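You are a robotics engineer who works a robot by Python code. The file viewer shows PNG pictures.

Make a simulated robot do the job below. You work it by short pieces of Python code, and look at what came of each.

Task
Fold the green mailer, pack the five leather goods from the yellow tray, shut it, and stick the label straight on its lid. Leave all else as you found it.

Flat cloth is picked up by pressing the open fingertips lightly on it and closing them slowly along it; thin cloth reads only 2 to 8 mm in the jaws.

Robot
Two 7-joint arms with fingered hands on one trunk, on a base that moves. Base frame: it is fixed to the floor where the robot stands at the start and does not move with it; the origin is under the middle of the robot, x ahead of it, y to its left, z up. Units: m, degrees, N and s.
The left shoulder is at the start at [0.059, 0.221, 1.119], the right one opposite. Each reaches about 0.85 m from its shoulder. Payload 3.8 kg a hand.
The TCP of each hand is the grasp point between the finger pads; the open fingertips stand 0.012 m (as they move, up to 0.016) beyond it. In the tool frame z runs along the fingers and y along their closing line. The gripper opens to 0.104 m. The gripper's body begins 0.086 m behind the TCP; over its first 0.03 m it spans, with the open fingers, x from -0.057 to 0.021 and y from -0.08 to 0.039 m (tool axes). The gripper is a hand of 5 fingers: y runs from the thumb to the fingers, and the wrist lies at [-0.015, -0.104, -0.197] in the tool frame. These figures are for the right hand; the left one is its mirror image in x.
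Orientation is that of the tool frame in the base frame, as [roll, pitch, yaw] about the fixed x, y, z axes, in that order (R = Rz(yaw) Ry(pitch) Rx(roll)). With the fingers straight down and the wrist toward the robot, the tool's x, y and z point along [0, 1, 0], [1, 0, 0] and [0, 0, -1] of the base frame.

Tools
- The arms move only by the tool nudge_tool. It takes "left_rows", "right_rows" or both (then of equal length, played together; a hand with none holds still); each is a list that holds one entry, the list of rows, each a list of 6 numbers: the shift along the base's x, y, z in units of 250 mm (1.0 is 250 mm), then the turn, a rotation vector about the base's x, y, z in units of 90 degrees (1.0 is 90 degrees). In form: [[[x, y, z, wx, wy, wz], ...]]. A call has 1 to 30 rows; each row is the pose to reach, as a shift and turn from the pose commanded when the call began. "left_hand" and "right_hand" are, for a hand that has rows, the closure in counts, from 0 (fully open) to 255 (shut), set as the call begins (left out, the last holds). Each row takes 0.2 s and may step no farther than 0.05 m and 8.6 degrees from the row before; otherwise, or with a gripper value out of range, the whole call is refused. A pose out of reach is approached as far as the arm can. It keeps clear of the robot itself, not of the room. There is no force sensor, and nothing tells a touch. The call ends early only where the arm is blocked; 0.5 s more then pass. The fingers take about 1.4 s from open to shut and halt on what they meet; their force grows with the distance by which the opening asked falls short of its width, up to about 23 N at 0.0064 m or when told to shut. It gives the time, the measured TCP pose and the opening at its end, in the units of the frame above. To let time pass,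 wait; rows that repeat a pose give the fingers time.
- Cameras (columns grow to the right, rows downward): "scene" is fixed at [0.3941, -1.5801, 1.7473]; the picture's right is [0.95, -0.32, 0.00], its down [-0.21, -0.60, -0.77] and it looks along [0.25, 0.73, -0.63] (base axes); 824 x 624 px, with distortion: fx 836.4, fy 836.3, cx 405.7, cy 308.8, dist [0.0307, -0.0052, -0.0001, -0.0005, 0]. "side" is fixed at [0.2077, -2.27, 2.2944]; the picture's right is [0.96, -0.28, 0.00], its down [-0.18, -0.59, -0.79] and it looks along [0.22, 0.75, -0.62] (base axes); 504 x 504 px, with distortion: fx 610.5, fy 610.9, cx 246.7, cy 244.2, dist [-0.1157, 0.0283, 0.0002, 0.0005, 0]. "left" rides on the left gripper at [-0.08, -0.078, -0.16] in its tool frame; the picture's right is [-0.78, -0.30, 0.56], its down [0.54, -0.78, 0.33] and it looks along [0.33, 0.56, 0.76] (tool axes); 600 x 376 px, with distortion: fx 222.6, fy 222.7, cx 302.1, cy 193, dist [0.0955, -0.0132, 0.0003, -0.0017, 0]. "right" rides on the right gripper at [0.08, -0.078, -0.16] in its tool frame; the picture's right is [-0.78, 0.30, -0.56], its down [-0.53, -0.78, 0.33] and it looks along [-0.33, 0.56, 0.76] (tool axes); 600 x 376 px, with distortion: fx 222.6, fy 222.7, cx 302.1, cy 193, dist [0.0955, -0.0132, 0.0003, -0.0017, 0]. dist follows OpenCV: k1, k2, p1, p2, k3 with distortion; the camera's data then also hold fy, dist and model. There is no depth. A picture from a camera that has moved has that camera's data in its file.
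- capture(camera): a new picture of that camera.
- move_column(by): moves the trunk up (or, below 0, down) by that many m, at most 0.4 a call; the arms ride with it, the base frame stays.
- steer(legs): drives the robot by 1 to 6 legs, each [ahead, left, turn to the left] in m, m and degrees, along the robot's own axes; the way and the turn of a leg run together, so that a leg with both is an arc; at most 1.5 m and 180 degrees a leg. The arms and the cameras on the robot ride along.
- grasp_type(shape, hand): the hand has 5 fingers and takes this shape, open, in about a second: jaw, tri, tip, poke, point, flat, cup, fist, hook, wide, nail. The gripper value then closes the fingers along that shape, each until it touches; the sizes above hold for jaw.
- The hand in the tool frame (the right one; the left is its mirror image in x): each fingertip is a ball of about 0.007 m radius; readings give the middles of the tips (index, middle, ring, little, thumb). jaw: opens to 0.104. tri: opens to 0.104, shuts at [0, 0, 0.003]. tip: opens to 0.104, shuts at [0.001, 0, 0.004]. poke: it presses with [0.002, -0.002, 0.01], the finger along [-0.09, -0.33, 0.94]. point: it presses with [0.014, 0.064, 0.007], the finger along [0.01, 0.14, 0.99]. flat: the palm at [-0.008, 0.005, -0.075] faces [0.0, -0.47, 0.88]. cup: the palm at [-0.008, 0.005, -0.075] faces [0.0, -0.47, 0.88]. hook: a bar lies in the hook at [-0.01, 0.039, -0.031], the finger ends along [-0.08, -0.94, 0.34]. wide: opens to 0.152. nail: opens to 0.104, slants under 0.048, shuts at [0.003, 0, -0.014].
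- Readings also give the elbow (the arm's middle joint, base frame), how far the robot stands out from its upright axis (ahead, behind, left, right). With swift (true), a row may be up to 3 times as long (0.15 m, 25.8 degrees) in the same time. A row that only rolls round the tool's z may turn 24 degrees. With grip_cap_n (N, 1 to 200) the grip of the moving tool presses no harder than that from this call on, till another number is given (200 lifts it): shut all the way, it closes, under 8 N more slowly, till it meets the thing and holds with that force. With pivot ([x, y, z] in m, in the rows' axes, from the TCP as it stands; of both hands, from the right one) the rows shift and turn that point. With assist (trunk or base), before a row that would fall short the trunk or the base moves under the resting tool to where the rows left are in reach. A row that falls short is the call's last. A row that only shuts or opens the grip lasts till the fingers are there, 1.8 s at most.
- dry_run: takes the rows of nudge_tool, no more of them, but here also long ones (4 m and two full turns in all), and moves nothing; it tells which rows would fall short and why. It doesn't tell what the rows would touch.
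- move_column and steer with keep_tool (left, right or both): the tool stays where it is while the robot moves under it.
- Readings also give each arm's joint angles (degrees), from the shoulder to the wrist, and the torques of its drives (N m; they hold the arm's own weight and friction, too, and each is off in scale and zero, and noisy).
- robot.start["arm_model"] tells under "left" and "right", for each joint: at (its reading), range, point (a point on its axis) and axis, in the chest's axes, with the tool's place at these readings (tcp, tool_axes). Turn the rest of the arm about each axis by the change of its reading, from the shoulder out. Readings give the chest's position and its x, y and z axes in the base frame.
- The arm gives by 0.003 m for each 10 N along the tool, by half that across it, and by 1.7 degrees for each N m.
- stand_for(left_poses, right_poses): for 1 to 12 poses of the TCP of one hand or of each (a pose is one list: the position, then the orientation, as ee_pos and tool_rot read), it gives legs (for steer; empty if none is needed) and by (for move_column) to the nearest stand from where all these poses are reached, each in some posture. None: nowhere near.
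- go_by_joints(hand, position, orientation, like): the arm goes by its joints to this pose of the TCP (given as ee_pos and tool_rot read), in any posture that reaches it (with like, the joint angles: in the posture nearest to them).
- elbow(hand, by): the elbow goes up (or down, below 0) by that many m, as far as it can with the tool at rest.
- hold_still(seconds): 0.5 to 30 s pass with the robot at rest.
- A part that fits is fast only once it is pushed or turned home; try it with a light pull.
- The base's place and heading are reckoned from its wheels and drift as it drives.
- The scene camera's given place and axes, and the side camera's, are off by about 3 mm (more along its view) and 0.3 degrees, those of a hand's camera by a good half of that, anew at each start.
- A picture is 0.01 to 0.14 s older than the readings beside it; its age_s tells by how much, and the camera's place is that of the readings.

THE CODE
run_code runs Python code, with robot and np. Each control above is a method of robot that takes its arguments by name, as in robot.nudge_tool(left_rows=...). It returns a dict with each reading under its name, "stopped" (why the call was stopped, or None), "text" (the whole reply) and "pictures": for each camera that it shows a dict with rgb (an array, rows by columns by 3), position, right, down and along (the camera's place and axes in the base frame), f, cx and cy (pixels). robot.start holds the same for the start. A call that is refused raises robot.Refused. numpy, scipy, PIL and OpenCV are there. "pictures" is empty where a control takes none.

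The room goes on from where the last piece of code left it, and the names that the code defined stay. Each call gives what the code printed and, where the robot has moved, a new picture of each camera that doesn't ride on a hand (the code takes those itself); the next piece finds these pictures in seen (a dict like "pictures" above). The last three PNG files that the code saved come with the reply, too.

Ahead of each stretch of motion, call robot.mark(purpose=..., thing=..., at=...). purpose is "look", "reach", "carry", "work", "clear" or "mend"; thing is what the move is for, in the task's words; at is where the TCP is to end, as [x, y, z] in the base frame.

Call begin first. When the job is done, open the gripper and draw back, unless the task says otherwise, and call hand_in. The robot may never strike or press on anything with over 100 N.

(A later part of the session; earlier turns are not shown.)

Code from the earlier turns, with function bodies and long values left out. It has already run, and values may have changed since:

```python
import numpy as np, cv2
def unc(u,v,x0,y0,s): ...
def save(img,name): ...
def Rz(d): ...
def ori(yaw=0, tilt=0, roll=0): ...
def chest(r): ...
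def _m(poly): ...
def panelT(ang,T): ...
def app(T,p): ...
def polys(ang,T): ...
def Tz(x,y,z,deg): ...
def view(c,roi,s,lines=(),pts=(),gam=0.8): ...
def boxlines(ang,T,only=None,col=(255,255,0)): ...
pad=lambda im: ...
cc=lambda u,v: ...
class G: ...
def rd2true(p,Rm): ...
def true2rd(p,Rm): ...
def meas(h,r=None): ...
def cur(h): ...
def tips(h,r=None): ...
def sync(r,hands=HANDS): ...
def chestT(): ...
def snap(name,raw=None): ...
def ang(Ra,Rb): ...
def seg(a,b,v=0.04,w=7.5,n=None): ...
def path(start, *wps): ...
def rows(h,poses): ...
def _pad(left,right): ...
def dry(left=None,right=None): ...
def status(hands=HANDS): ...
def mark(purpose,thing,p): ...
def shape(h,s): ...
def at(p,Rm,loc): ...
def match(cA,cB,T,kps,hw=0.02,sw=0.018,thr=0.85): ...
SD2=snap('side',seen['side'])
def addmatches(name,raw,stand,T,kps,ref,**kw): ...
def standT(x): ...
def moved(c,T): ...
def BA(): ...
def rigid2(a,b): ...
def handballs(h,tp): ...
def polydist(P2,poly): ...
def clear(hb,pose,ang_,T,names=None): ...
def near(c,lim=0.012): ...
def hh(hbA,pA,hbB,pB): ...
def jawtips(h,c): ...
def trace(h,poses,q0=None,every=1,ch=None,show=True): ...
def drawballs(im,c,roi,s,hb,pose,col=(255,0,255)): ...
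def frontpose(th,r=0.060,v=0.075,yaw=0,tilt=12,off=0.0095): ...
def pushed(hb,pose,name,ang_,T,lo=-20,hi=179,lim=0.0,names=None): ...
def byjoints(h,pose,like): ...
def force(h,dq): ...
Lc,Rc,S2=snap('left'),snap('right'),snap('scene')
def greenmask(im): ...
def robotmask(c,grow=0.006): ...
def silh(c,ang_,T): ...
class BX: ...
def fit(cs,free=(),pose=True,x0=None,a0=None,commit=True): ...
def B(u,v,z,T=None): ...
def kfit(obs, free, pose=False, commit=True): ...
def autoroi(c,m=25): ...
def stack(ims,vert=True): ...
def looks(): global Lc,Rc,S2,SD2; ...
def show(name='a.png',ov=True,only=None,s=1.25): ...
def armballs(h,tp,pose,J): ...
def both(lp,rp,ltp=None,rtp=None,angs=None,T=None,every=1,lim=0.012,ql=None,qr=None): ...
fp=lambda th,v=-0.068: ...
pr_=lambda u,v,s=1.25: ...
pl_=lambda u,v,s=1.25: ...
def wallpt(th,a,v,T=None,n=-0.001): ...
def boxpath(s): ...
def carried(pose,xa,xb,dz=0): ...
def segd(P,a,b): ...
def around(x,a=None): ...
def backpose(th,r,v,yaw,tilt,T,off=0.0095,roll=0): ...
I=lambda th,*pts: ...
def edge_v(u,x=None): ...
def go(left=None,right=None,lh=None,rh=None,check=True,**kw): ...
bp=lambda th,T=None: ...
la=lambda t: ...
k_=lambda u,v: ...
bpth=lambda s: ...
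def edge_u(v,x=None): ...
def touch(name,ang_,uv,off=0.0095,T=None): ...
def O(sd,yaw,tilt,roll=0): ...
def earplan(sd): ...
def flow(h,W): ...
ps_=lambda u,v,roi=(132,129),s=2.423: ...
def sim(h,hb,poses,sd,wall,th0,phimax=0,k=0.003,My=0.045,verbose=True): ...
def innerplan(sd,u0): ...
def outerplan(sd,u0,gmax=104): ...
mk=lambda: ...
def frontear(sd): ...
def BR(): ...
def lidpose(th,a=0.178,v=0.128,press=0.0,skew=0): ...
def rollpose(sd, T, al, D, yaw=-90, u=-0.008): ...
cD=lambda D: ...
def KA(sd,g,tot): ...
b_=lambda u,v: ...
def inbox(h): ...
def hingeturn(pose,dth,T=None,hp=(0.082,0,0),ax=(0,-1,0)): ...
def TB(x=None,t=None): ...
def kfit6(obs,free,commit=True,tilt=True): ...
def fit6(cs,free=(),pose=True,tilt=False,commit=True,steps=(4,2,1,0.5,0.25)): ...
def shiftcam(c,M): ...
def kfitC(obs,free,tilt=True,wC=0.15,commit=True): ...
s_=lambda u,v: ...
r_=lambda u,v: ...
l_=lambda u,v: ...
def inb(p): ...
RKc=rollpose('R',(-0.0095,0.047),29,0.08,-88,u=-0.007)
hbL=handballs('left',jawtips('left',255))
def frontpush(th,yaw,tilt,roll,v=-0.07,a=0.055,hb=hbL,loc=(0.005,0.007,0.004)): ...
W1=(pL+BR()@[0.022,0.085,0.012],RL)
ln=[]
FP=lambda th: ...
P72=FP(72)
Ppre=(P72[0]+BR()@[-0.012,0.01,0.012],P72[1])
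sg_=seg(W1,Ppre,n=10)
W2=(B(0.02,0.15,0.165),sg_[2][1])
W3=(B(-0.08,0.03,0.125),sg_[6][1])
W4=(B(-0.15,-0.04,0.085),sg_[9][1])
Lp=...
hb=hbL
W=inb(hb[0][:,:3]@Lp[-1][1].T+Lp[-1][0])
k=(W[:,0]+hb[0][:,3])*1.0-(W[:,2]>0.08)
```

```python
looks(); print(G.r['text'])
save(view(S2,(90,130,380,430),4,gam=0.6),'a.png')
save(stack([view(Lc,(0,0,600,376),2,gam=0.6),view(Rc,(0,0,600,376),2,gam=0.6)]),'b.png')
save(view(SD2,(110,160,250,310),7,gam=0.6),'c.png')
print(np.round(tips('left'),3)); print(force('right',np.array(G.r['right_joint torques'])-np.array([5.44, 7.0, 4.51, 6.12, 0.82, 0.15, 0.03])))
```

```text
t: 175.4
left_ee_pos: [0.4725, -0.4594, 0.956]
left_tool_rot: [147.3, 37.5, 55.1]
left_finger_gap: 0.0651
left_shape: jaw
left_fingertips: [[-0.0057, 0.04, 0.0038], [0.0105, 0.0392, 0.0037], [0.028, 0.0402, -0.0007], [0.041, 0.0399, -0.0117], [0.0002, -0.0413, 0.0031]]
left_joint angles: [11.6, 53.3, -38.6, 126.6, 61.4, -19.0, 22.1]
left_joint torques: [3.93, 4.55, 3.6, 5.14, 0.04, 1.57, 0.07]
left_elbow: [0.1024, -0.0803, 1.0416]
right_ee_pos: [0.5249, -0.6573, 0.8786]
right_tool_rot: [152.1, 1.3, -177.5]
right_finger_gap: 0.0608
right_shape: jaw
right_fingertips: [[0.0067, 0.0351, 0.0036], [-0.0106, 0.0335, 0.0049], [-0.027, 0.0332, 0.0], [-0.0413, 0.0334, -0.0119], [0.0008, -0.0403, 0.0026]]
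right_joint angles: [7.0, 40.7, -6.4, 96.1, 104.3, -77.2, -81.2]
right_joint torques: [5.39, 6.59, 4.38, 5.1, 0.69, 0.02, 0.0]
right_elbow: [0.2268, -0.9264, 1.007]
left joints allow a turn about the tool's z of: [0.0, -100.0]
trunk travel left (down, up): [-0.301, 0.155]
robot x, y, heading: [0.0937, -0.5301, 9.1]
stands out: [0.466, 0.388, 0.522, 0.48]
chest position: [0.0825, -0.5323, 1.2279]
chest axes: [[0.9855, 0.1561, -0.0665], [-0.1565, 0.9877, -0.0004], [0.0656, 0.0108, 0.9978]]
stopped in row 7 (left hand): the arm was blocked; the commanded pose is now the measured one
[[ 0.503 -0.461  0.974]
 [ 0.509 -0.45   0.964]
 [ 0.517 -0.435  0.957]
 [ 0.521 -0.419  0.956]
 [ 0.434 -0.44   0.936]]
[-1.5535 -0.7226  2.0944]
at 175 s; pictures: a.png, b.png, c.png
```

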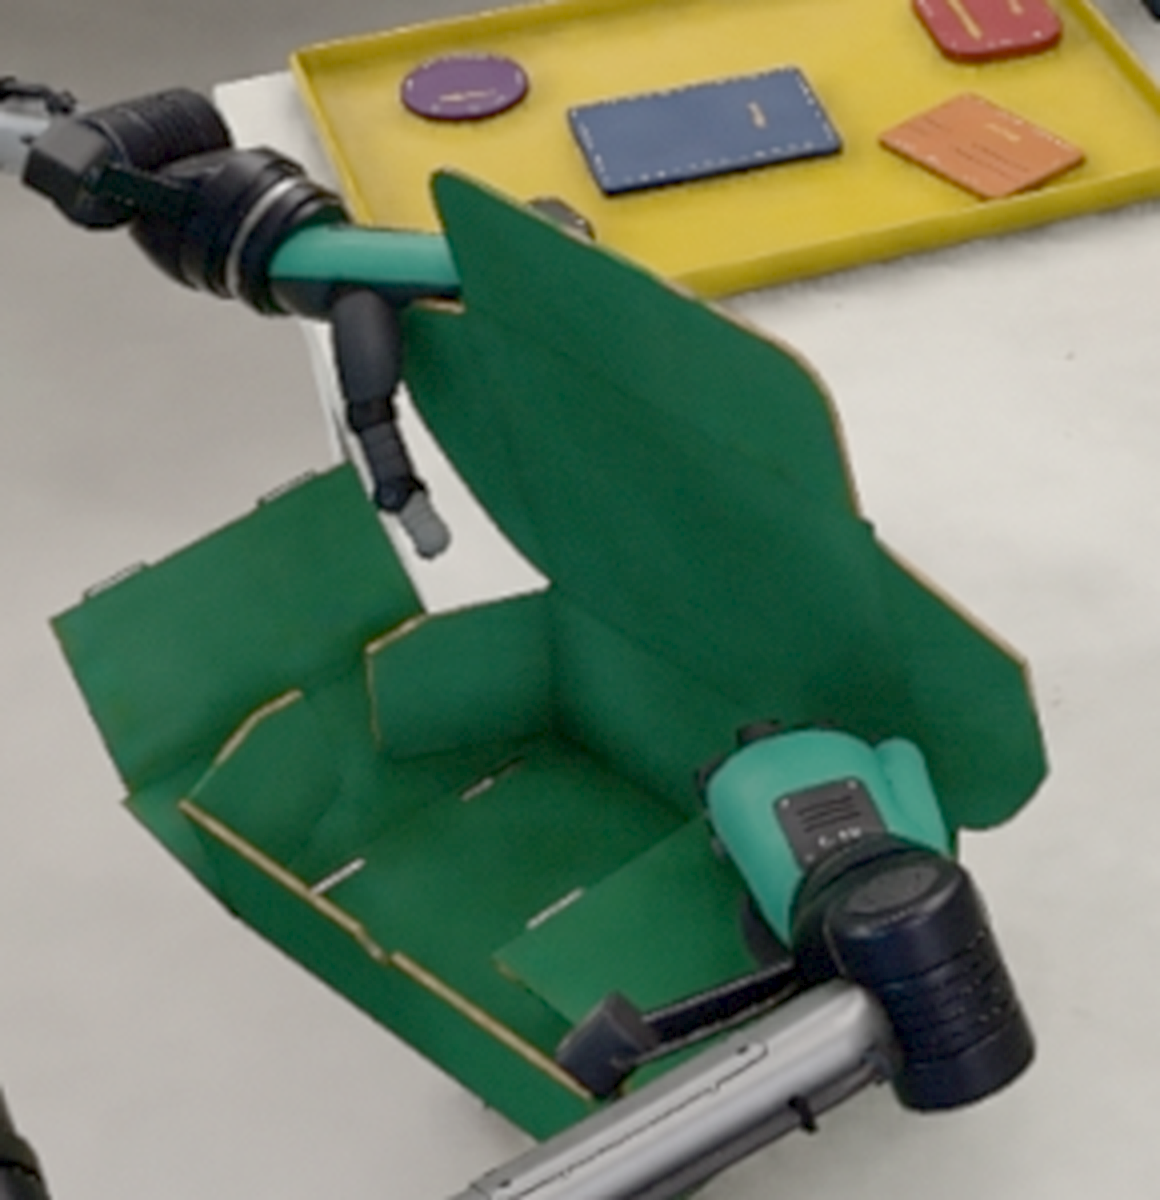

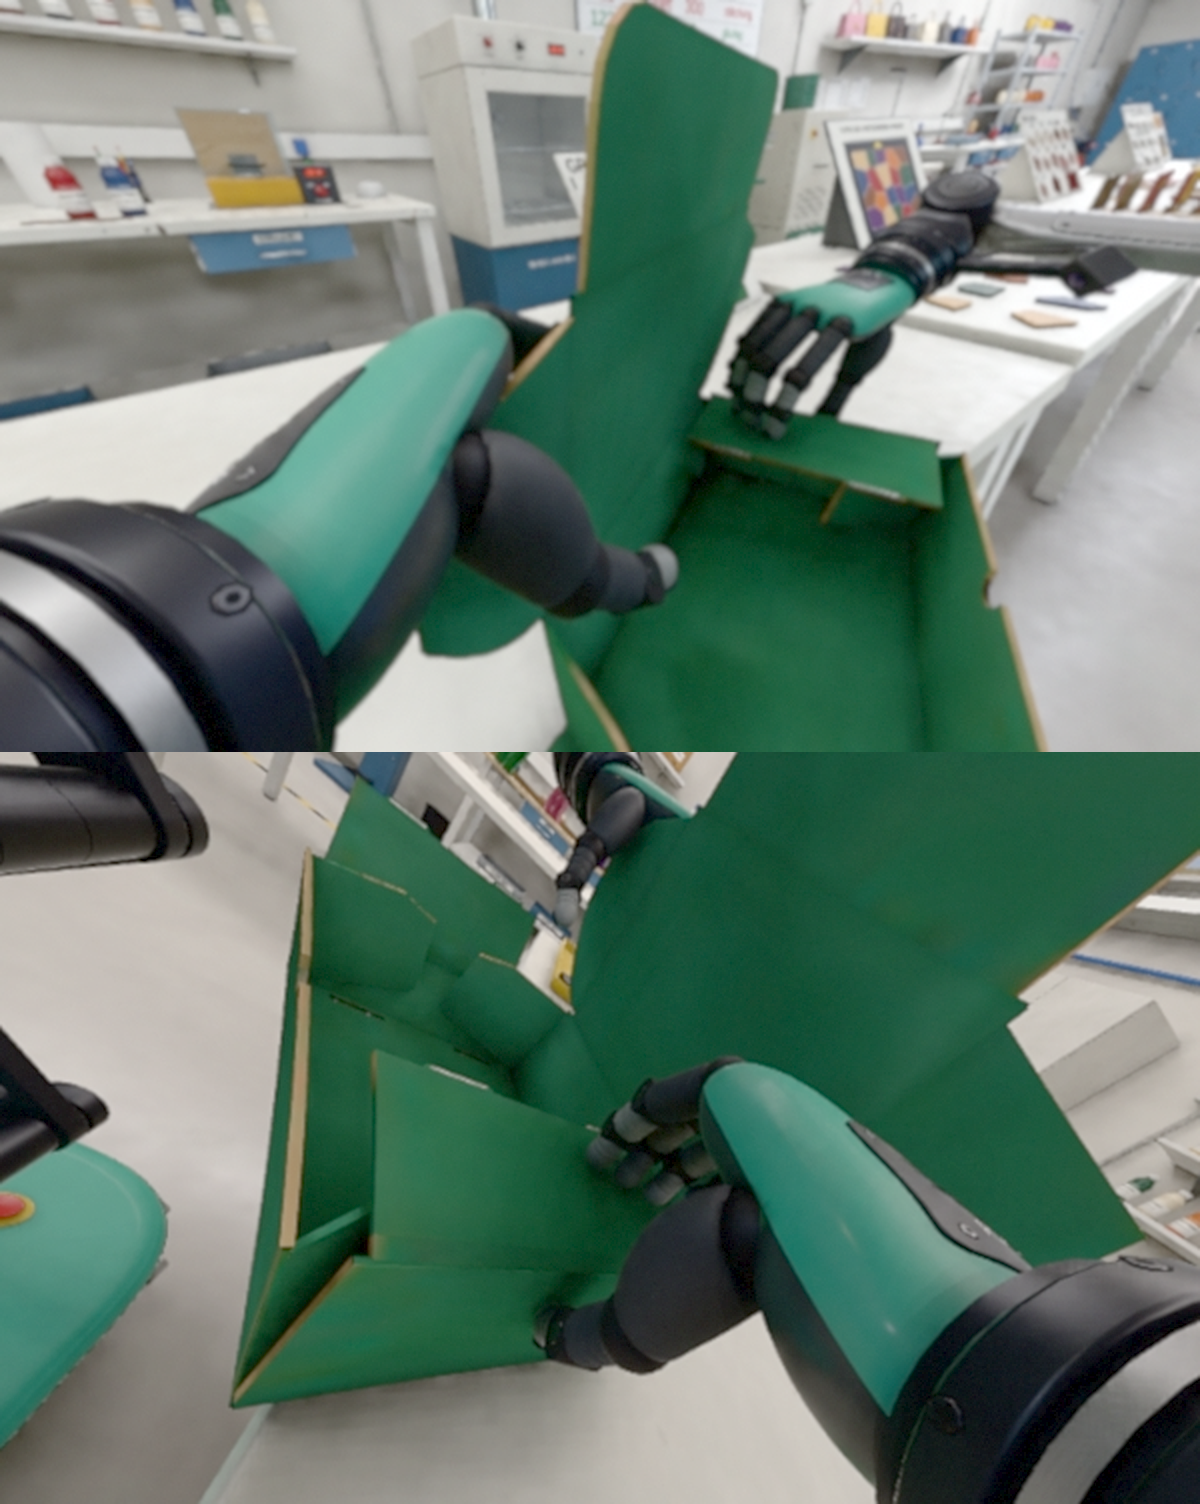

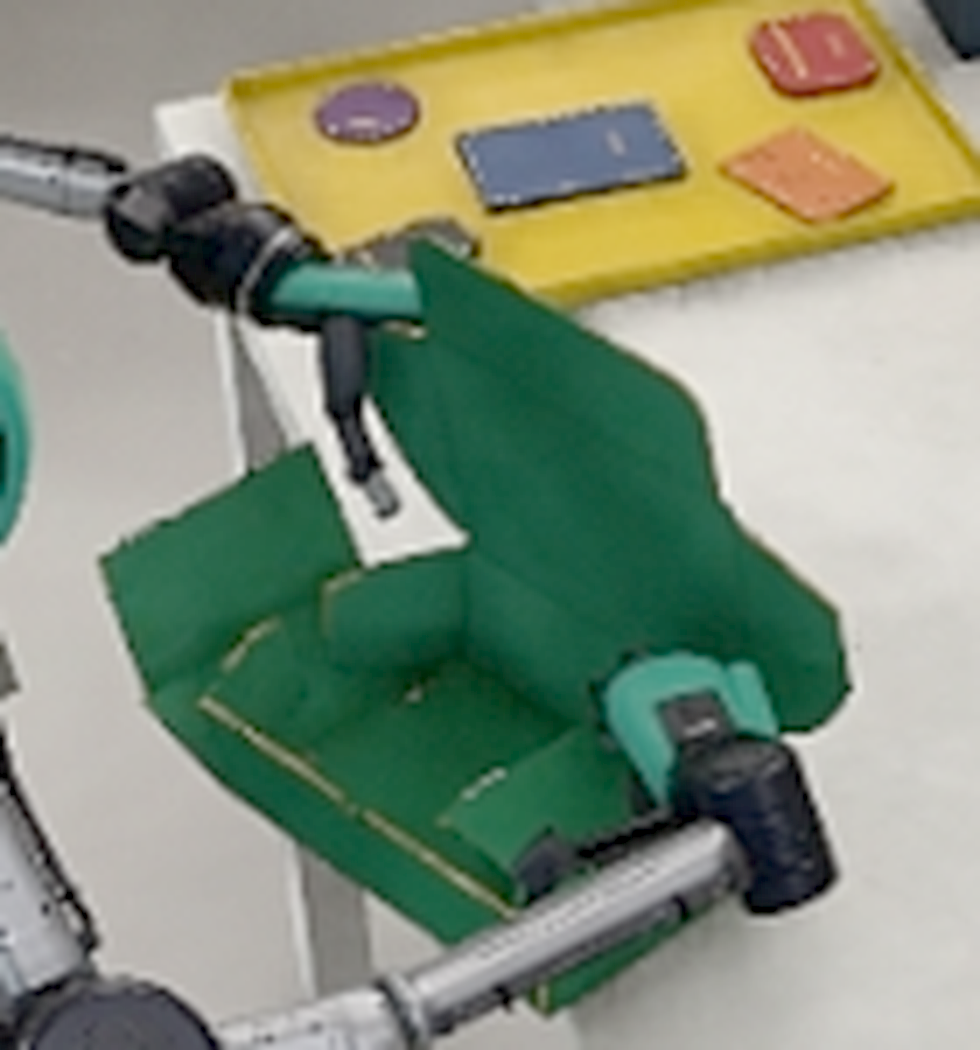

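```python
sync(G.r)
s_=lambda u,v:unc(u,v,90,130,4); l_=lambda u,v:unc(u,v,0,0,2); r_=lambda u,v:unc(u,v-752,0,0,2); d_=lambda u,v:unc(u,v,110,160,7)
obs=[(S2,'front',(-.159,.1225),s_(181,806)),(Rc,'front',(-.159,.1225),r_(307,850)),(Rc,'front',(-.159,-.1225),r_(286,1247)),(Lc,'front',(-.159,-.1225),l_(961,456)),(Rc,'base',(-.082,-.126),r_(232,1407)),(S2,'base',(-.082,.126),s_(236,914)),(S2,'base',(.082,.124),s_(553,734)),(SD2,'base',(-.082,-.126),d_(546,1014)),
(Rc,'inR',(-.075,-.286),r_(374,1052)),(S2,'inR',(-.075,-.286),s_(496,960)),(Lc,'inR',(.075,-.286),l_(692,439)),(Lc,'inR',(-.075,-.286),l_(941,506)),(Rc,'outR',(-.082,-.203),r_(354,1259)),(Lc,'outR',(-.082,-.203),l_(941,441)),(Lc,'outR',(.082,-.203),l_(711,398)),(S2,'back',(.159,.1225),s_(547,588)),(S2,'wingR',(.288,-.183),s_(1027,661)),(Rc,'wingR',(.288,-.183),r_(1140,1238)),(S2,'lid',(.319,-.114),s_(872,523)),(Rc,'lid',(.319,-.114),r_(1028,1003)),(Lc,'lid',(.319,.114),l_(572,297)),(Rc,'lid',(.319,.114),r_(697,807)),(S2,'inL',(-.075,.286),s_(52,622)),(Rc,'inL',(-.075,.286),r_(359,778)),(S2,'outL',(-.082,.203),s_(121,802)),
(S2,'efL',(-.141,.199),s_(300,692)),(Rc,'efL',(-.141,.199),r_(435,922)),(S2,'ebL',(.141,.199),s_(368,651)),(Rc,'ebL',(.141,.199),r_(481,956)),(Lc,'efR',(-.085,-.199),l_(824,522))]
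BX.x=np.array([0.47,-0.55,25.]); BX.a.update(back=88,lid=15,front=85)
kfit6(obs,['front','back','lid','outR','topR','outL','inL','efL','ebL','efR']); show()
print([round(edge_u(v),3) for v in (-.126,0,.126)])
print('R tips',np.round(inb(tips('right')),3).tolist()); print('L tips in lid frame',np.round(app(np.linalg.inv(panelT(BX.a,TB())['lid']),tips('left')),3).tolist())
both([meas('left')],[meas('right')],lim=0.015)
```

```text
box [ 0.4621 -0.563  29.9545] tilt [ 0.0005 -0.1563 -0.1218] {'front': 80.5, 'back': 84.9, 'lid': 12.5, 'ebL': 62.6, 'efL': 70.2, 'topL': 24.0, 'outL': 18.3, 'ebR': 92.0, 'efR': 130.1, 'topR': 46.8, 'outR': 91.5, 'inR': 44.0, 'inL': 28.4, 'wingL': 0.0} 
res [0.8 0.4 0.8 5.  0.6 2.9 1.4 0.4 1.5 1.2 1.7 1.4 1.5 1.1 4.1 0.9 1.1 0.8 1.1 4.  4.2 1.7 0.4 0.5 1.  1.  1.2 0.3 1.1 0.2]
base corners z [-0.0001  0.0003  0.0006  0.001 ]
scene roi (78, 145, 375, 460) scale 2.525
[np.float64(-0.076), np.float64(-0.016), np.float64(0.045)]
R tips [[0.022, -0.068, 0.089], [0.037, -0.077, 0.087], [0.05, -0.087, 0.092], [0.06, -0.098, 0.103], [-0.003, -0.131, 0.055]]
L tips in lid frame [[0.253, 0.068, -0.01], [0.242, 0.074, -0.02], [0.233, 0.083, -0.033], [0.231, 0.095, -0.044], [0.222, 0.121, 0.044]]
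0   L[wingL:th1 -8 lid:idx3 0] R[outR:th3 -4 inR:mid3 -2 ebR:th3 8 topR:th2 9]
end q [ 12  54 -39 127  61 -19  22] [  7  41  -6  97 104 -77 -81]
at 175 s; pictures: a.png
```

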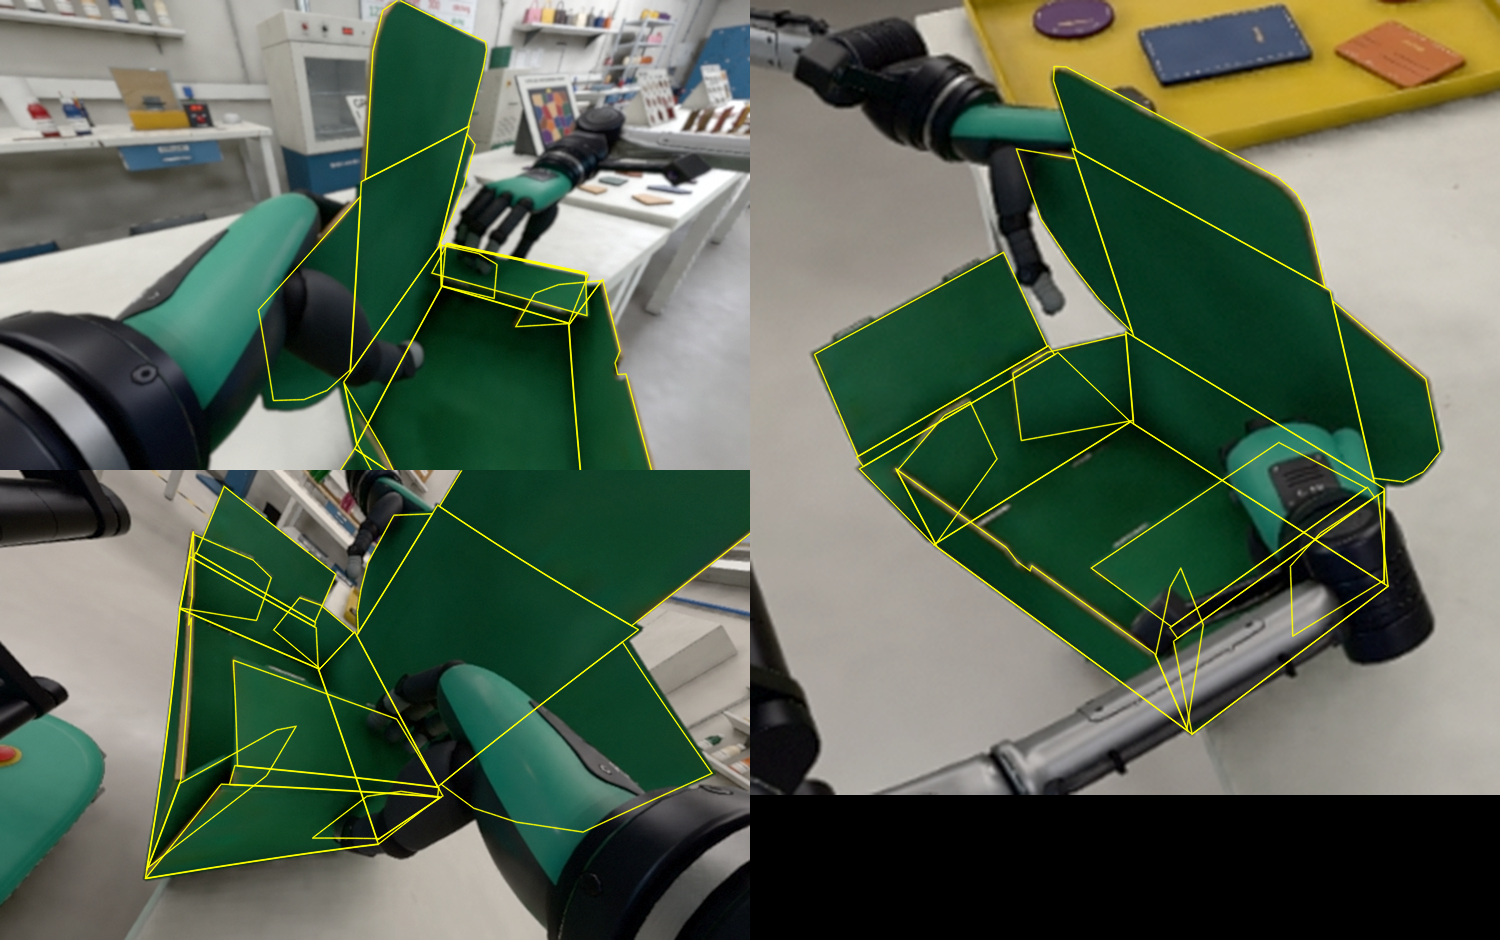

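```python
BX.t=np.zeros(3)
pL,RL=cur('left'); print(np.round(inb(pL),3))
def Rlid(head,roll=-90): return ori(head+90,0,roll)   # head: where the fingers point, seen from above
def fpush(th,yawabs,tilt,v,a,x=None):
    old=BX.x
    if x is not None: BX.x=np.array(x,float)
    P=frontpush(th,yawabs-BX.x[2],tilt,0,v=v,a=a)[0]; BX.x=old; return P
F0=fpush(80,-55,16,-0.045,0.036)
Fpre=(F0[0]+BR()@[-0.014,0.004,0.012],F0[1])
RB=seg((pL,RL),(pL,Rlid(-70,-80)),n=2)
WB=(pL+BR()@[0.022,0.06,0.006],RB[0][1]); WC=(B(0.075,0.25,0.172),RB[1][1]); WD=(B(-0.025,0.24,0.172),Rlid(-88,-75))
sg_=seg(WD,Fpre,n=10)
WE=(B(-0.04,0.10,0.145),sg_[3][1]); WF=(B(-0.135,-0.01,0.115),sg_[8][1])
La=path(cur('left'),(*WB,0.02,7),(*WC,0.03,7)); Lb=path(WC,(*WD,0.04,8),(*WE,0.045,8),(*WF,0.04,8),(*Fpre,0.025,8),(*F0,0.012))
print(len(La),len(Lb)); trace('left',La+Lb,every=2)
for lidang,bk in ((12.5,85),(3,79)):
    print('--- lid',lidang); both(La+Lb,None,ltp=lambda i:jawtips('left',70 if i<len(La)+3 else 255),angs={**BX.a,'back':bk,'lid':lidang},lim=0.025) if lidang>5 else both(La,None,ltp=jawtips('left',70),angs={**BX.a,'back':bk,'lid':lidang},lim=0.025)
```

```text
[0.065 0.098 0.154]
8 18
0 [  9  57 -37 127  67 -14  23] err 0.000 0.0 elb [ 0.08 -0.06  1.05] wr [ 0.35 -0.26  1.03]
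2 [ 20  70 -53 127  80   4  28] err 0.000 0.0 elb [ 0.09 -0.03  1.11] wr [ 0.33 -0.23  1.01]
4 [ 22  79 -61 128  74  16  48] err 0.000 0.0 elb [ 0.07 -0.01  1.15] wr [ 0.3 -0.2  1. ]
6 [ 18  89 -64 131  73  28  61] err 0.000 0.0 elb [ 0.06 -0.01  1.2 ] wr [ 0.26 -0.17  1.  ]
8 [ 14  95 -66 134  63  32  71] err 0.000 0.0 elb [ 0.05 -0.01  1.23] wr [ 0.22 -0.16  1.  ]
10 [ 12  96 -64 139  48  25  77] err 0.000 0.0 elb [ 0.05 -0.01  1.23] wr [ 0.22 -0.19  1.01]
12 [ 16  81 -59 139  46   5  64] err 0.000 0.0 elb [ 0.07 -0.01  1.16] wr [ 0.26 -0.24  1.02]
14 [ 22  64 -60 137  41 -16  55] err 0.000 0.0 elb [ 0.1  -0.04  1.09] wr [ 0.29 -0.3   1.04]
16 [ 24  50 -63 137  30 -32  48] err 0.000 0.0 elb [ 0.13 -0.08  1.04] wr [ 0.29 -0.36  1.05]
18 [ 28  37 -70 135  20 -47  41] err 0.000 0.0 elb [ 0.17 -0.13  1.  ] wr [ 0.29 -0.43  1.06]
20 [ 32  24 -78 129  12 -58  35] err 0.000 0.0 elb [ 0.2  -0.18  0.98] wr [ 0.28 -0.49  1.06]
22 [ 29  20 -82 123   5 -56  32] err 0.000 0.0 elb [ 0.19 -0.21  0.97] wr [ 0.27 -0.52  1.03]
24 [ 27  17 -84 116   2 -53  30] err 0.000 0.0 elb [ 0.19 -0.22  0.96] wr [ 0.26 -0.54  1.  ]
25 [ 27  18 -83 115   3 -51  29] err 0.000 0.0 elb [ 0.19 -0.22  0.96] wr [ 0.27 -0.54  0.99]
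--- lid 12.5
0   L[wingL:th1 -3 lid:idx3 13] R[outR:th3 -4 inR:mid3 -2 ebR:th3 8 topR:th2 9 lid:lit1 16 wingR:lit1 16]
1   L[wingL:th1 7 lid:idx3 21] R[outR:th3 -4 inR:mid3 -2 ebR:th3 8 topR:th2 9 lid:lit1 16 wingR:lit1 16]
2   L[wingL:th1 16] R[outR:th3 -4 inR:mid3 -2 ebR:th3 8 topR:th2 9 lid:lit1 16 wingR:lit1 16]
3   L[wingL:th2 21] R[outR:th3 -4 inR:mid3 -2 ebR:th3 8 topR:th2 9 lid:lit1 16 wingR:lit1 16]
4   L[] R[outR:th3 -4 inR:mid3 -2 ebR:th3 8 topR:th2 9 lid:lit1 16 wingR:lit1 16]
5   L[] R[outR:th3 -4 inR:mid3 -2 ebR:th3 8 topR:th2 9 lid:lit1 16 wingR:lit1 16]
6   L[] R[outR:th3 -4 inR:mid3 -2 ebR:th3 8 topR:th2 9 lid:lit1 16 wingR:lit1 16]
7   L[] R[outR:th3 -4 inR:mid3 -2 ebR:th3 8 topR:th2 9 lid:lit1 16 wingR:lit1 16]
8   L[] R[outR:th3 -4 inR:mid3 -2 ebR:th3 8 topR:th2 9 lid:lit1 16 wingR:lit1 16]
9   L[] R[outR:th3 -4 inR:mid3 -2 ebR:th3 8 topR:th2 9 lid:lit1 16 wingR:lit1 16]
10   L[ j4 lim] R[outR:th3 -4 inR:mid3 -2 ebR:th3 8 topR:th2 9 lid:lit1 16 wingR:lit1 16]
11   L[ j4 lim] R[outR:th3 -4 inR:mid3 -2 ebR:th3 8 topR:th2 9 lid:lit1 16 wingR:lit1 16]
12   L[ j4 lim] R[outR:th3 -4 inR:mid3 -2 ebR:th3 8 topR:th2 9 lid:lit1 16 wingR:lit1 16]
13   L[ j4 lim] R[outR:th3 -4 inR:mid3 -2 ebR:th3 8 topR:th2 9 lid:lit1 16 wingR:lit1 16]
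14   L[] R[outR:th3 -4 inR:mid3 -2 ebR:th3 8 topR:th2 9 lid:lit1 16 wingR:lit1 16]
15   L[] R[outR:th3 -4 inR:mid3 -2 ebR:th3 8 topR:th2 9 lid:lit1 16 wingR:lit1 16]
16   L[] R[outR:th3 -4 inR:mid3 -2 ebR:th3 8 topR:th2 9 lid:lit1 16 wingR:lit1 16]
17   L[] R[outR:th3 -4 inR:mid3 -2 ebR:th3 8 topR:th2 9 lid:lit1 16 wingR:lit1 16]
18   L[] R[outR:th3 -4 inR:mid3 -2 ebR:th3 8 topR:th2 9 lid:lit1 16 wingR:lit1 16]
19   L[] R[outR:th3 -4 inR:mid3 -2 ebR:th3 8 topR:th2 9 lid:lit1 16 wingR:lit1 16]
20   L[] R[outR:th3 -4 inR:mid3 -2 ebR:th3 8 topR:th2 9 lid:lit1 16 wingR:lit1 16]
21   L[front:lit3 18] R[outR:th3 -4 inR:mid3 -2 ebR:th3 8 topR:th2 9 lid:lit1 16 wingR:lit1 16]
22   L[front:lit3 8] R[outR:th3 -4 inR:mid3 -2 ebR:th3 8 topR:th2 9 lid:lit1 16 wingR:lit1 16]
23   L[front:lit2 14] R[outR:th3 -4 inR:mid3 -2 ebR:th3 8 topR:th2 9 lid:lit1 16 wingR:lit1 16]
24   L[front:lit2 10] R[outR:th3 -4 inR:mid3 -2 ebR:th3 8 topR:th2 9 lid:lit1 16 wingR:lit1 16]
25   L[front:lit1 1 inR:lit1 22] R[outR:th3 -4 inR:mid3 -2 ebR:th3 8 topR:th2 9 lid:lit1 16 wingR:lit1 16]
end q [ 27  18 -83 115   3 -51  29] [  7  42  -7  97 106 -76 -81]
--- lid 3
0   L[wingL:palm -11 lid:mid3 -7 tuck:idx1 22] R[outR:th3 -4 inR:mid3 -2 topR:th2 9 ebR:th3 12]
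1   L[wingL:idx1 -10 lid:idx2 -7] R[outR:th3 -4 inR:mid3 -2 topR:th2 9 ebR:th3 12]
2   L[wingL:idx3 -5 lid:idx3 -3] R[outR:th3 -4 inR:mid3 -2 topR:th2 9 ebR:th3 12]
3   L[wingL:idx3 3 lid:idx3 17] R[outR:th3 -4 inR:mid3 -2 topR:th2 9 ebR:th3 12]
4   L[wingL:idx3 2] R[outR:th3 -4 inR:mid3 -2 topR:th2 9 ebR:th3 12]
5   L[wingL:idx3 2] R[outR:th3 -4 inR:mid3 -2 topR:th2 9 ebR:th3 12]
6   L[wingL:idx3 23] R[outR:th3 -4 inR:mid3 -2 topR:th2 9 ebR:th3 12]
7   L[] R[outR:th3 -4 inR:mid3 -2 topR:th2 9 ebR:th3 12]
end q [ 16  93 -66 131  73  33  67] [  7  42  -7  97 105 -76 -81]
at 175 s; pictures: none, as the robot has not moved
```

```python
def boxabout(x,piv,d):
    P=app(TB(np.array(x)),[*piv,0])[:2]; r=Rz(d)[:2,:2]; c=P+r@(np.array(x[:2])-P); return np.array([c[0],c[1],x[2]+d])
x0=BX.x.copy(); piv=(0.012,-0.125); thL=jawtips('left',70)[4]
Rend=Rlid(-84,-88); Rs=[RL]+[s[1] for s in seg((pL,RL),(pL,Rend),n=12)]
Lr=[]; As=[]; Xs=[]
t0=app(np.linalg.inv(panelT(BX.a,TB())['lid']),pL+RL@thL); print(t0)
for k in range(1,13):
    d=I(k,0,0,4,0,12,-25.); x=boxabout(x0,piv,d); a={**BX.a,'back':I(k,0,85,2,85,4,80),'lid':I(k,0,12.5,2,8,4,0,6,-3)}
    pt=app(panelT(a,TB(x))['lid'],[I(k,0,t0[0],4,0.245),I(k,0,t0[1],3,0.14,12,0.14),I(k,0,t0[2],4,0.007)])
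    Rm=Rs[int(round(I(k,0,0,12,12)))]; Lr.append(at(pt,Rm,thL)); As.append(a); Xs.append(x)
print(Xs[-1],[round(edge_u(v,Xs[-1]),3) for v in (-.126,0,.126)]); trace('left',Lr,every=2)
for P,a,x in zip(Lr,As,Xs): print(np.round(P[0],3),near(clear(handballs('left',jawtips('left',70)),P,a,TB(x)),0.02),'|',near(clear(handballs('right',G.r['right_fingertips']),meas('right'),a,TB(x)),0.005))
print(max(np.linalg.norm(a[0]-b[0]) for a,b in zip([cur('left')]+Lr,Lr)),ang(RL,Rend)/12)
```

```text
[0.2217 0.1243 0.0471]
[ 0.5122 -0.5418  4.9545] [np.float64(-0.067), np.float64(-0.066), np.float64(-0.064)]
0 [ 15  57 -41 125  73 -16  18] err 0.000 0.0 elb [ 0.1  -0.06  1.06] wr [ 0.36 -0.26  1.03]
2 [ 17  57 -38 118 103 -18  -1] err 0.000 0.0 elb [ 0.11 -0.06  1.06] wr [ 0.39 -0.22  1.03]
4 [ 17  48 -31 108 110 -27  -4] err 0.000 0.0 elb [ 0.12 -0.08  1.03] wr [ 0.43 -0.2   1.02]
6 [ 19  38 -27  98 111 -34  -3] err 0.000 0.0 elb [ 0.14 -0.11  1.  ] wr [ 0.46 -0.19  1.  ]
8 [ 21  30 -24  89 111 -39  -1] err 0.000 0.0 elb [ 0.16 -0.15  0.99] wr [ 0.49 -0.19  0.98]
10 [ 24  22 -21  79 110 -42   1] err 0.000 0.0 elb [ 0.19 -0.18  0.98] wr [ 0.52 -0.2   0.96]
11 [ 26  18 -19  74 110 -44   2] err 0.000 0.0 elb [ 0.2  -0.19  0.98] wr [ 0.53 -0.2   0.96]
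[ 0.478 -0.434  0.964] wingL:th1 -13 lid:idx3 15 | outR:th3 -4 inR:mid3 -2
[ 0.486 -0.422  0.97 ] wingL:th1 -14 | outR:th3 -4 inR:mid3 -2
[ 0.504 -0.404  0.977] wingL:th1 -12 | outR:th3 -4 inR:mid3 -2
[ 0.525 -0.391  0.979] wingL:th2 -10 lid:th3 19 | outR:th3 -4 inR:mid3 -2
[ 0.542 -0.386  0.978] wingL:th1 -11 lid:th3 19 | outR:th3 -3 inR:mid3 -1
[ 0.56  -0.383  0.976] wingL:th1 -11 lid:th3 19 | outR:th3 -2 inR:mid3 -1
[ 0.576 -0.381  0.974] wingL:th2 -10 lid:th3 19 | outR:th3 -2 inR:mid3 -1
[ 0.592 -0.38   0.972] wingL:th2 -9 lid:th3 19 | inR:mid3 -1 outR:th3 -1
[ 0.607 -0.38   0.97 ] wingL:th2 -8 lid:th3 19 | inR:mid3 -1 outR:th3 -0
[ 0.623 -0.381  0.968] wingL:th2 -6 lid:th3 19 | inR:mid3 -1 outR:th3 1
[ 0.638 -0.383  0.965] wingL:th2 -4 lid:th3 19 | inR:mid3 -1 outR:th3 1
[ 0.653 -0.386  0.963] wingL:th2 -2 lid:th3 19 | inR:mid3 -1 outR:th3 2
0.0252505370186251 4.287850038227856
at 175 s; pictures: none, as the robot has not moved
```

```python
print(np.round(RL,2))
Rend=Rlid(-66,-88); Rs=[RL]+[s[1] for s in seg((pL,RL),(pL,Rend),n=12)]
Lr=[]; As=[]; Xs=[]
for k in range(1,14):
    d=I(k,0,0,5,0,13,-25.); x=boxabout(x0,piv,d); a={**BX.a,'back':I(k,0,85,3,85,5,80),'lid':I(k,0,12.5,3,7,5,0,7,-3)}
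    pt=app(panelT(a,TB(x))['lid'],[I(k,0,t0[0],5,0.25),I(k,0,t0[1],3,0.168,13,0.163),I(k,0,t0[2],2,0.04,5,0.007)])
    Rm=Rs[min(k,12)]; Lr.append(at(pt,Rm,thL)); As.append(a); Xs.append(x)
trace('left',Lr,every=2)
for P,a,x in zip(Lr,As,Xs): print(np.round(P[0],3),near(clear(handballs('left',jawtips('left',70)),P,a,TB(x)),0.02))
print(max(np.linalg.norm(a[0]-b[0]) for a,b in zip([cur('left')]+Lr,Lr)),ang(RL,Rend)/12)
```

```text
[[ 0.45  0.88  0.16]
 [ 0.65 -0.21 -0.73]
 [-0.61  0.43 -0.67]]
0 [ 11  59 -38 127  69 -14  21] err 0.000 0.0 elb [ 0.09 -0.05  1.06] wr [ 0.35 -0.25  1.03]
2 [  2  63 -29 126 107 -10  -6] err 0.000 0.0 elb [ 0.06 -0.04  1.08] wr [ 0.34 -0.21  1.03]
4 [  2  53 -21 118 110 -18  -5] err 0.000 0.0 elb [ 0.07 -0.07  1.04] wr [ 0.37 -0.19  1.02]
6 [  5  44 -20 110 109 -21   0] err 0.000 0.0 elb [ 0.08 -0.1   1.01] wr [ 0.4  -0.18  1.  ]
8 [  8  37 -19 103 107 -22   5] err 0.000 0.0 elb [ 0.1  -0.13  0.99] wr [ 0.42 -0.19  0.98]
10 [ 11  30 -19  97 105 -21  10] err 0.000 0.0 elb [ 0.12 -0.15  0.97] wr [ 0.44 -0.2   0.97]
12 [ 15  24 -19  91 102 -21  13] err 0.000 0.0 elb [ 0.14 -0.18  0.96] wr [ 0.47 -0.21  0.96]
[ 0.467 -0.428  0.963] wingL:th1 -0 lid:idx3 10
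[ 0.465 -0.41   0.969] wingL:th1 11 lid:idx3 17
[ 0.47  -0.388  0.976] wingL:th2 15
[ 0.49  -0.374  0.982] wingL:th2 6
[ 0.512 -0.36   0.984] wingL:th2 -3
[ 0.531 -0.354  0.982] wingL:th2 -2
[ 0.55  -0.349  0.98 ] wingL:th3 -1
[ 0.566 -0.346  0.978] wingL:th3 -1
[ 0.583 -0.344  0.976] wingL:th3 -1
[ 0.599 -0.343  0.973] wingL:th3 -1
[ 0.615 -0.344  0.971] wingL:th3 -1
[ 0.631 -0.345  0.968] wingL:th3 -1
[ 0.648 -0.349  0.968] wingL:th3 -1
0.025959147392737025 4.735265059725793
at 175 s; pictures: none, as the robot has not moved
```

```python
mark('mend','green mailer (turn it back square onto the table)',Lr[-1][0])
go(left=Lr,lh=70); status()
looks(); BX.x=Xs[-1].copy(); BX.a.update(back=80,lid=0)
fit6([S2,SD2,Rc],free=['front','back','lid','outL']); show()
```

```text
left t 179.2 p [ 0.6463 -0.3501  0.9697] off mm [-1.3 -0.8  1.5] deg 0.5 gap 0.0758 q [ 20  32 -30  90 123 -14   1]
  left t 179.2 p [ 0.6463 -0.3501  0.9697] off mm [-1.3 -0.8  1.5] deg 0.5 gap 0.0758 q [ 20  32 -30  90 123 -14   1]
  right t 179.2 p [ 0.5229 -0.6412  0.8787] off mm [-0.4  2.4  0.1] deg 0.7 gap 0.0651 q [  7  40  -6  96 105 -78 -81]
box [ 0.5078 -0.5285 -3.6937] tilt [0. 0. 0.] {'front': 81.2, 'back': 91.7, 'lid': -6.1, 'ebL': 62.6, 'efL': 70.2, 'topL': 24.0, 'outL': 24.6, 'ebR': 92.0, 'efR': 130.1, 'topR': 46.8, 'outR': 91.5, 'inR': 44.0, 'inL': 28.4, 'wingL': 0.0}
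scene roi (167, 125, 355, 436) scale 3.023
at 179 s; pictures: scene, side, a.png
```

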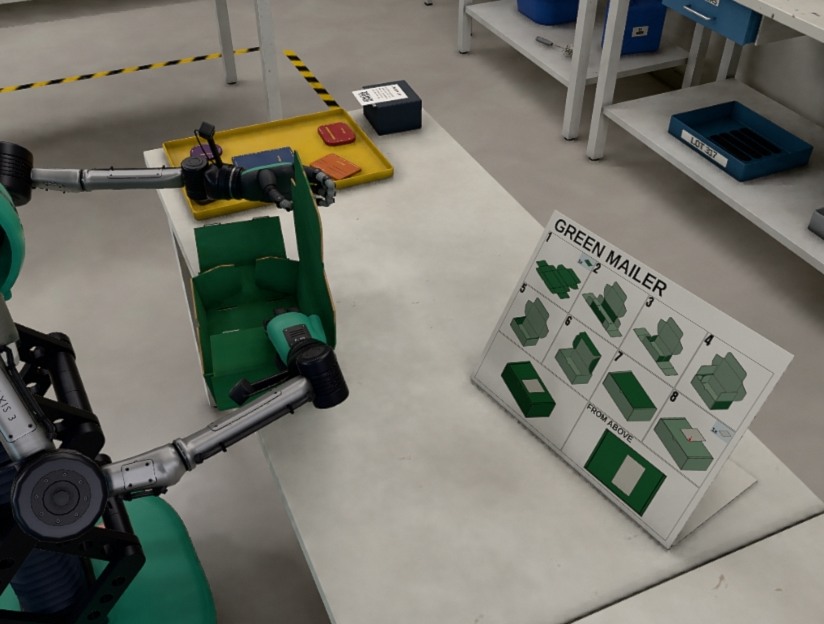

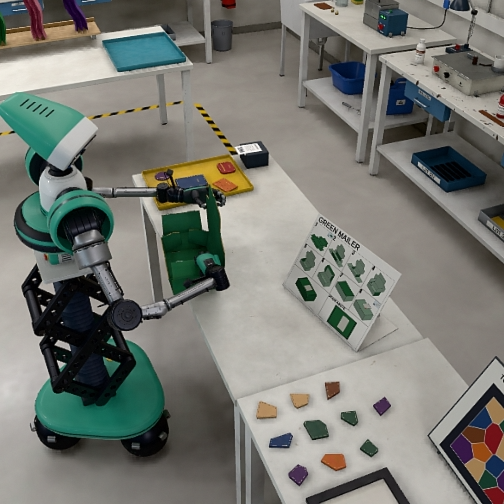

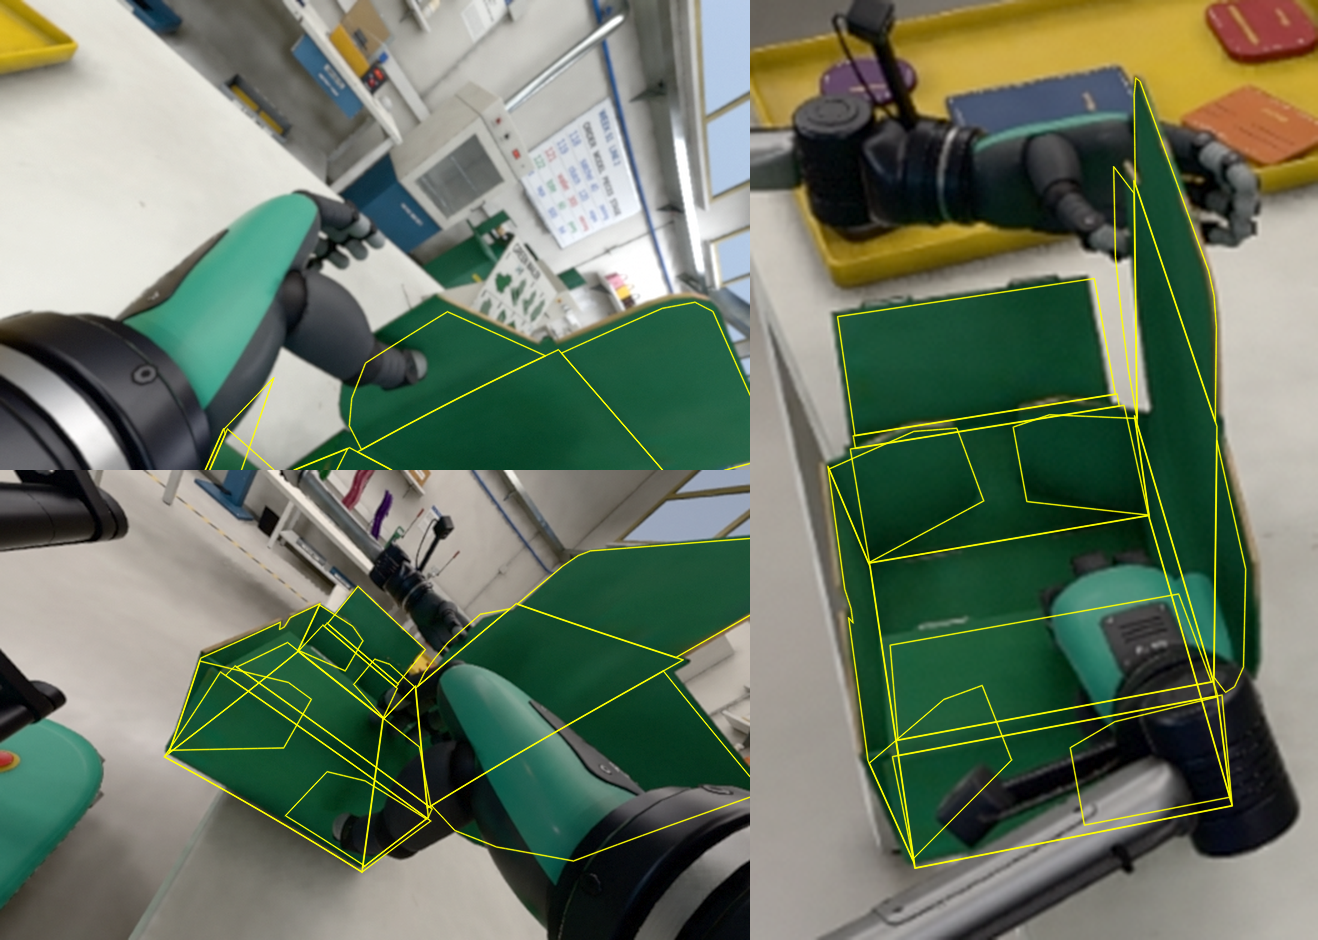

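```python
save(view(S2,(180,135,360,425),4.5,gam=0.55),'a.png')
save(view(Rc,(110,50,580,335),2.8,gam=0.55),'b.png')
save(view(SD2,(150,180,240,305),9,gam=0.55),'c.png')
```

```text
at 179 s; pictures: a.png, b.png, c.png
```

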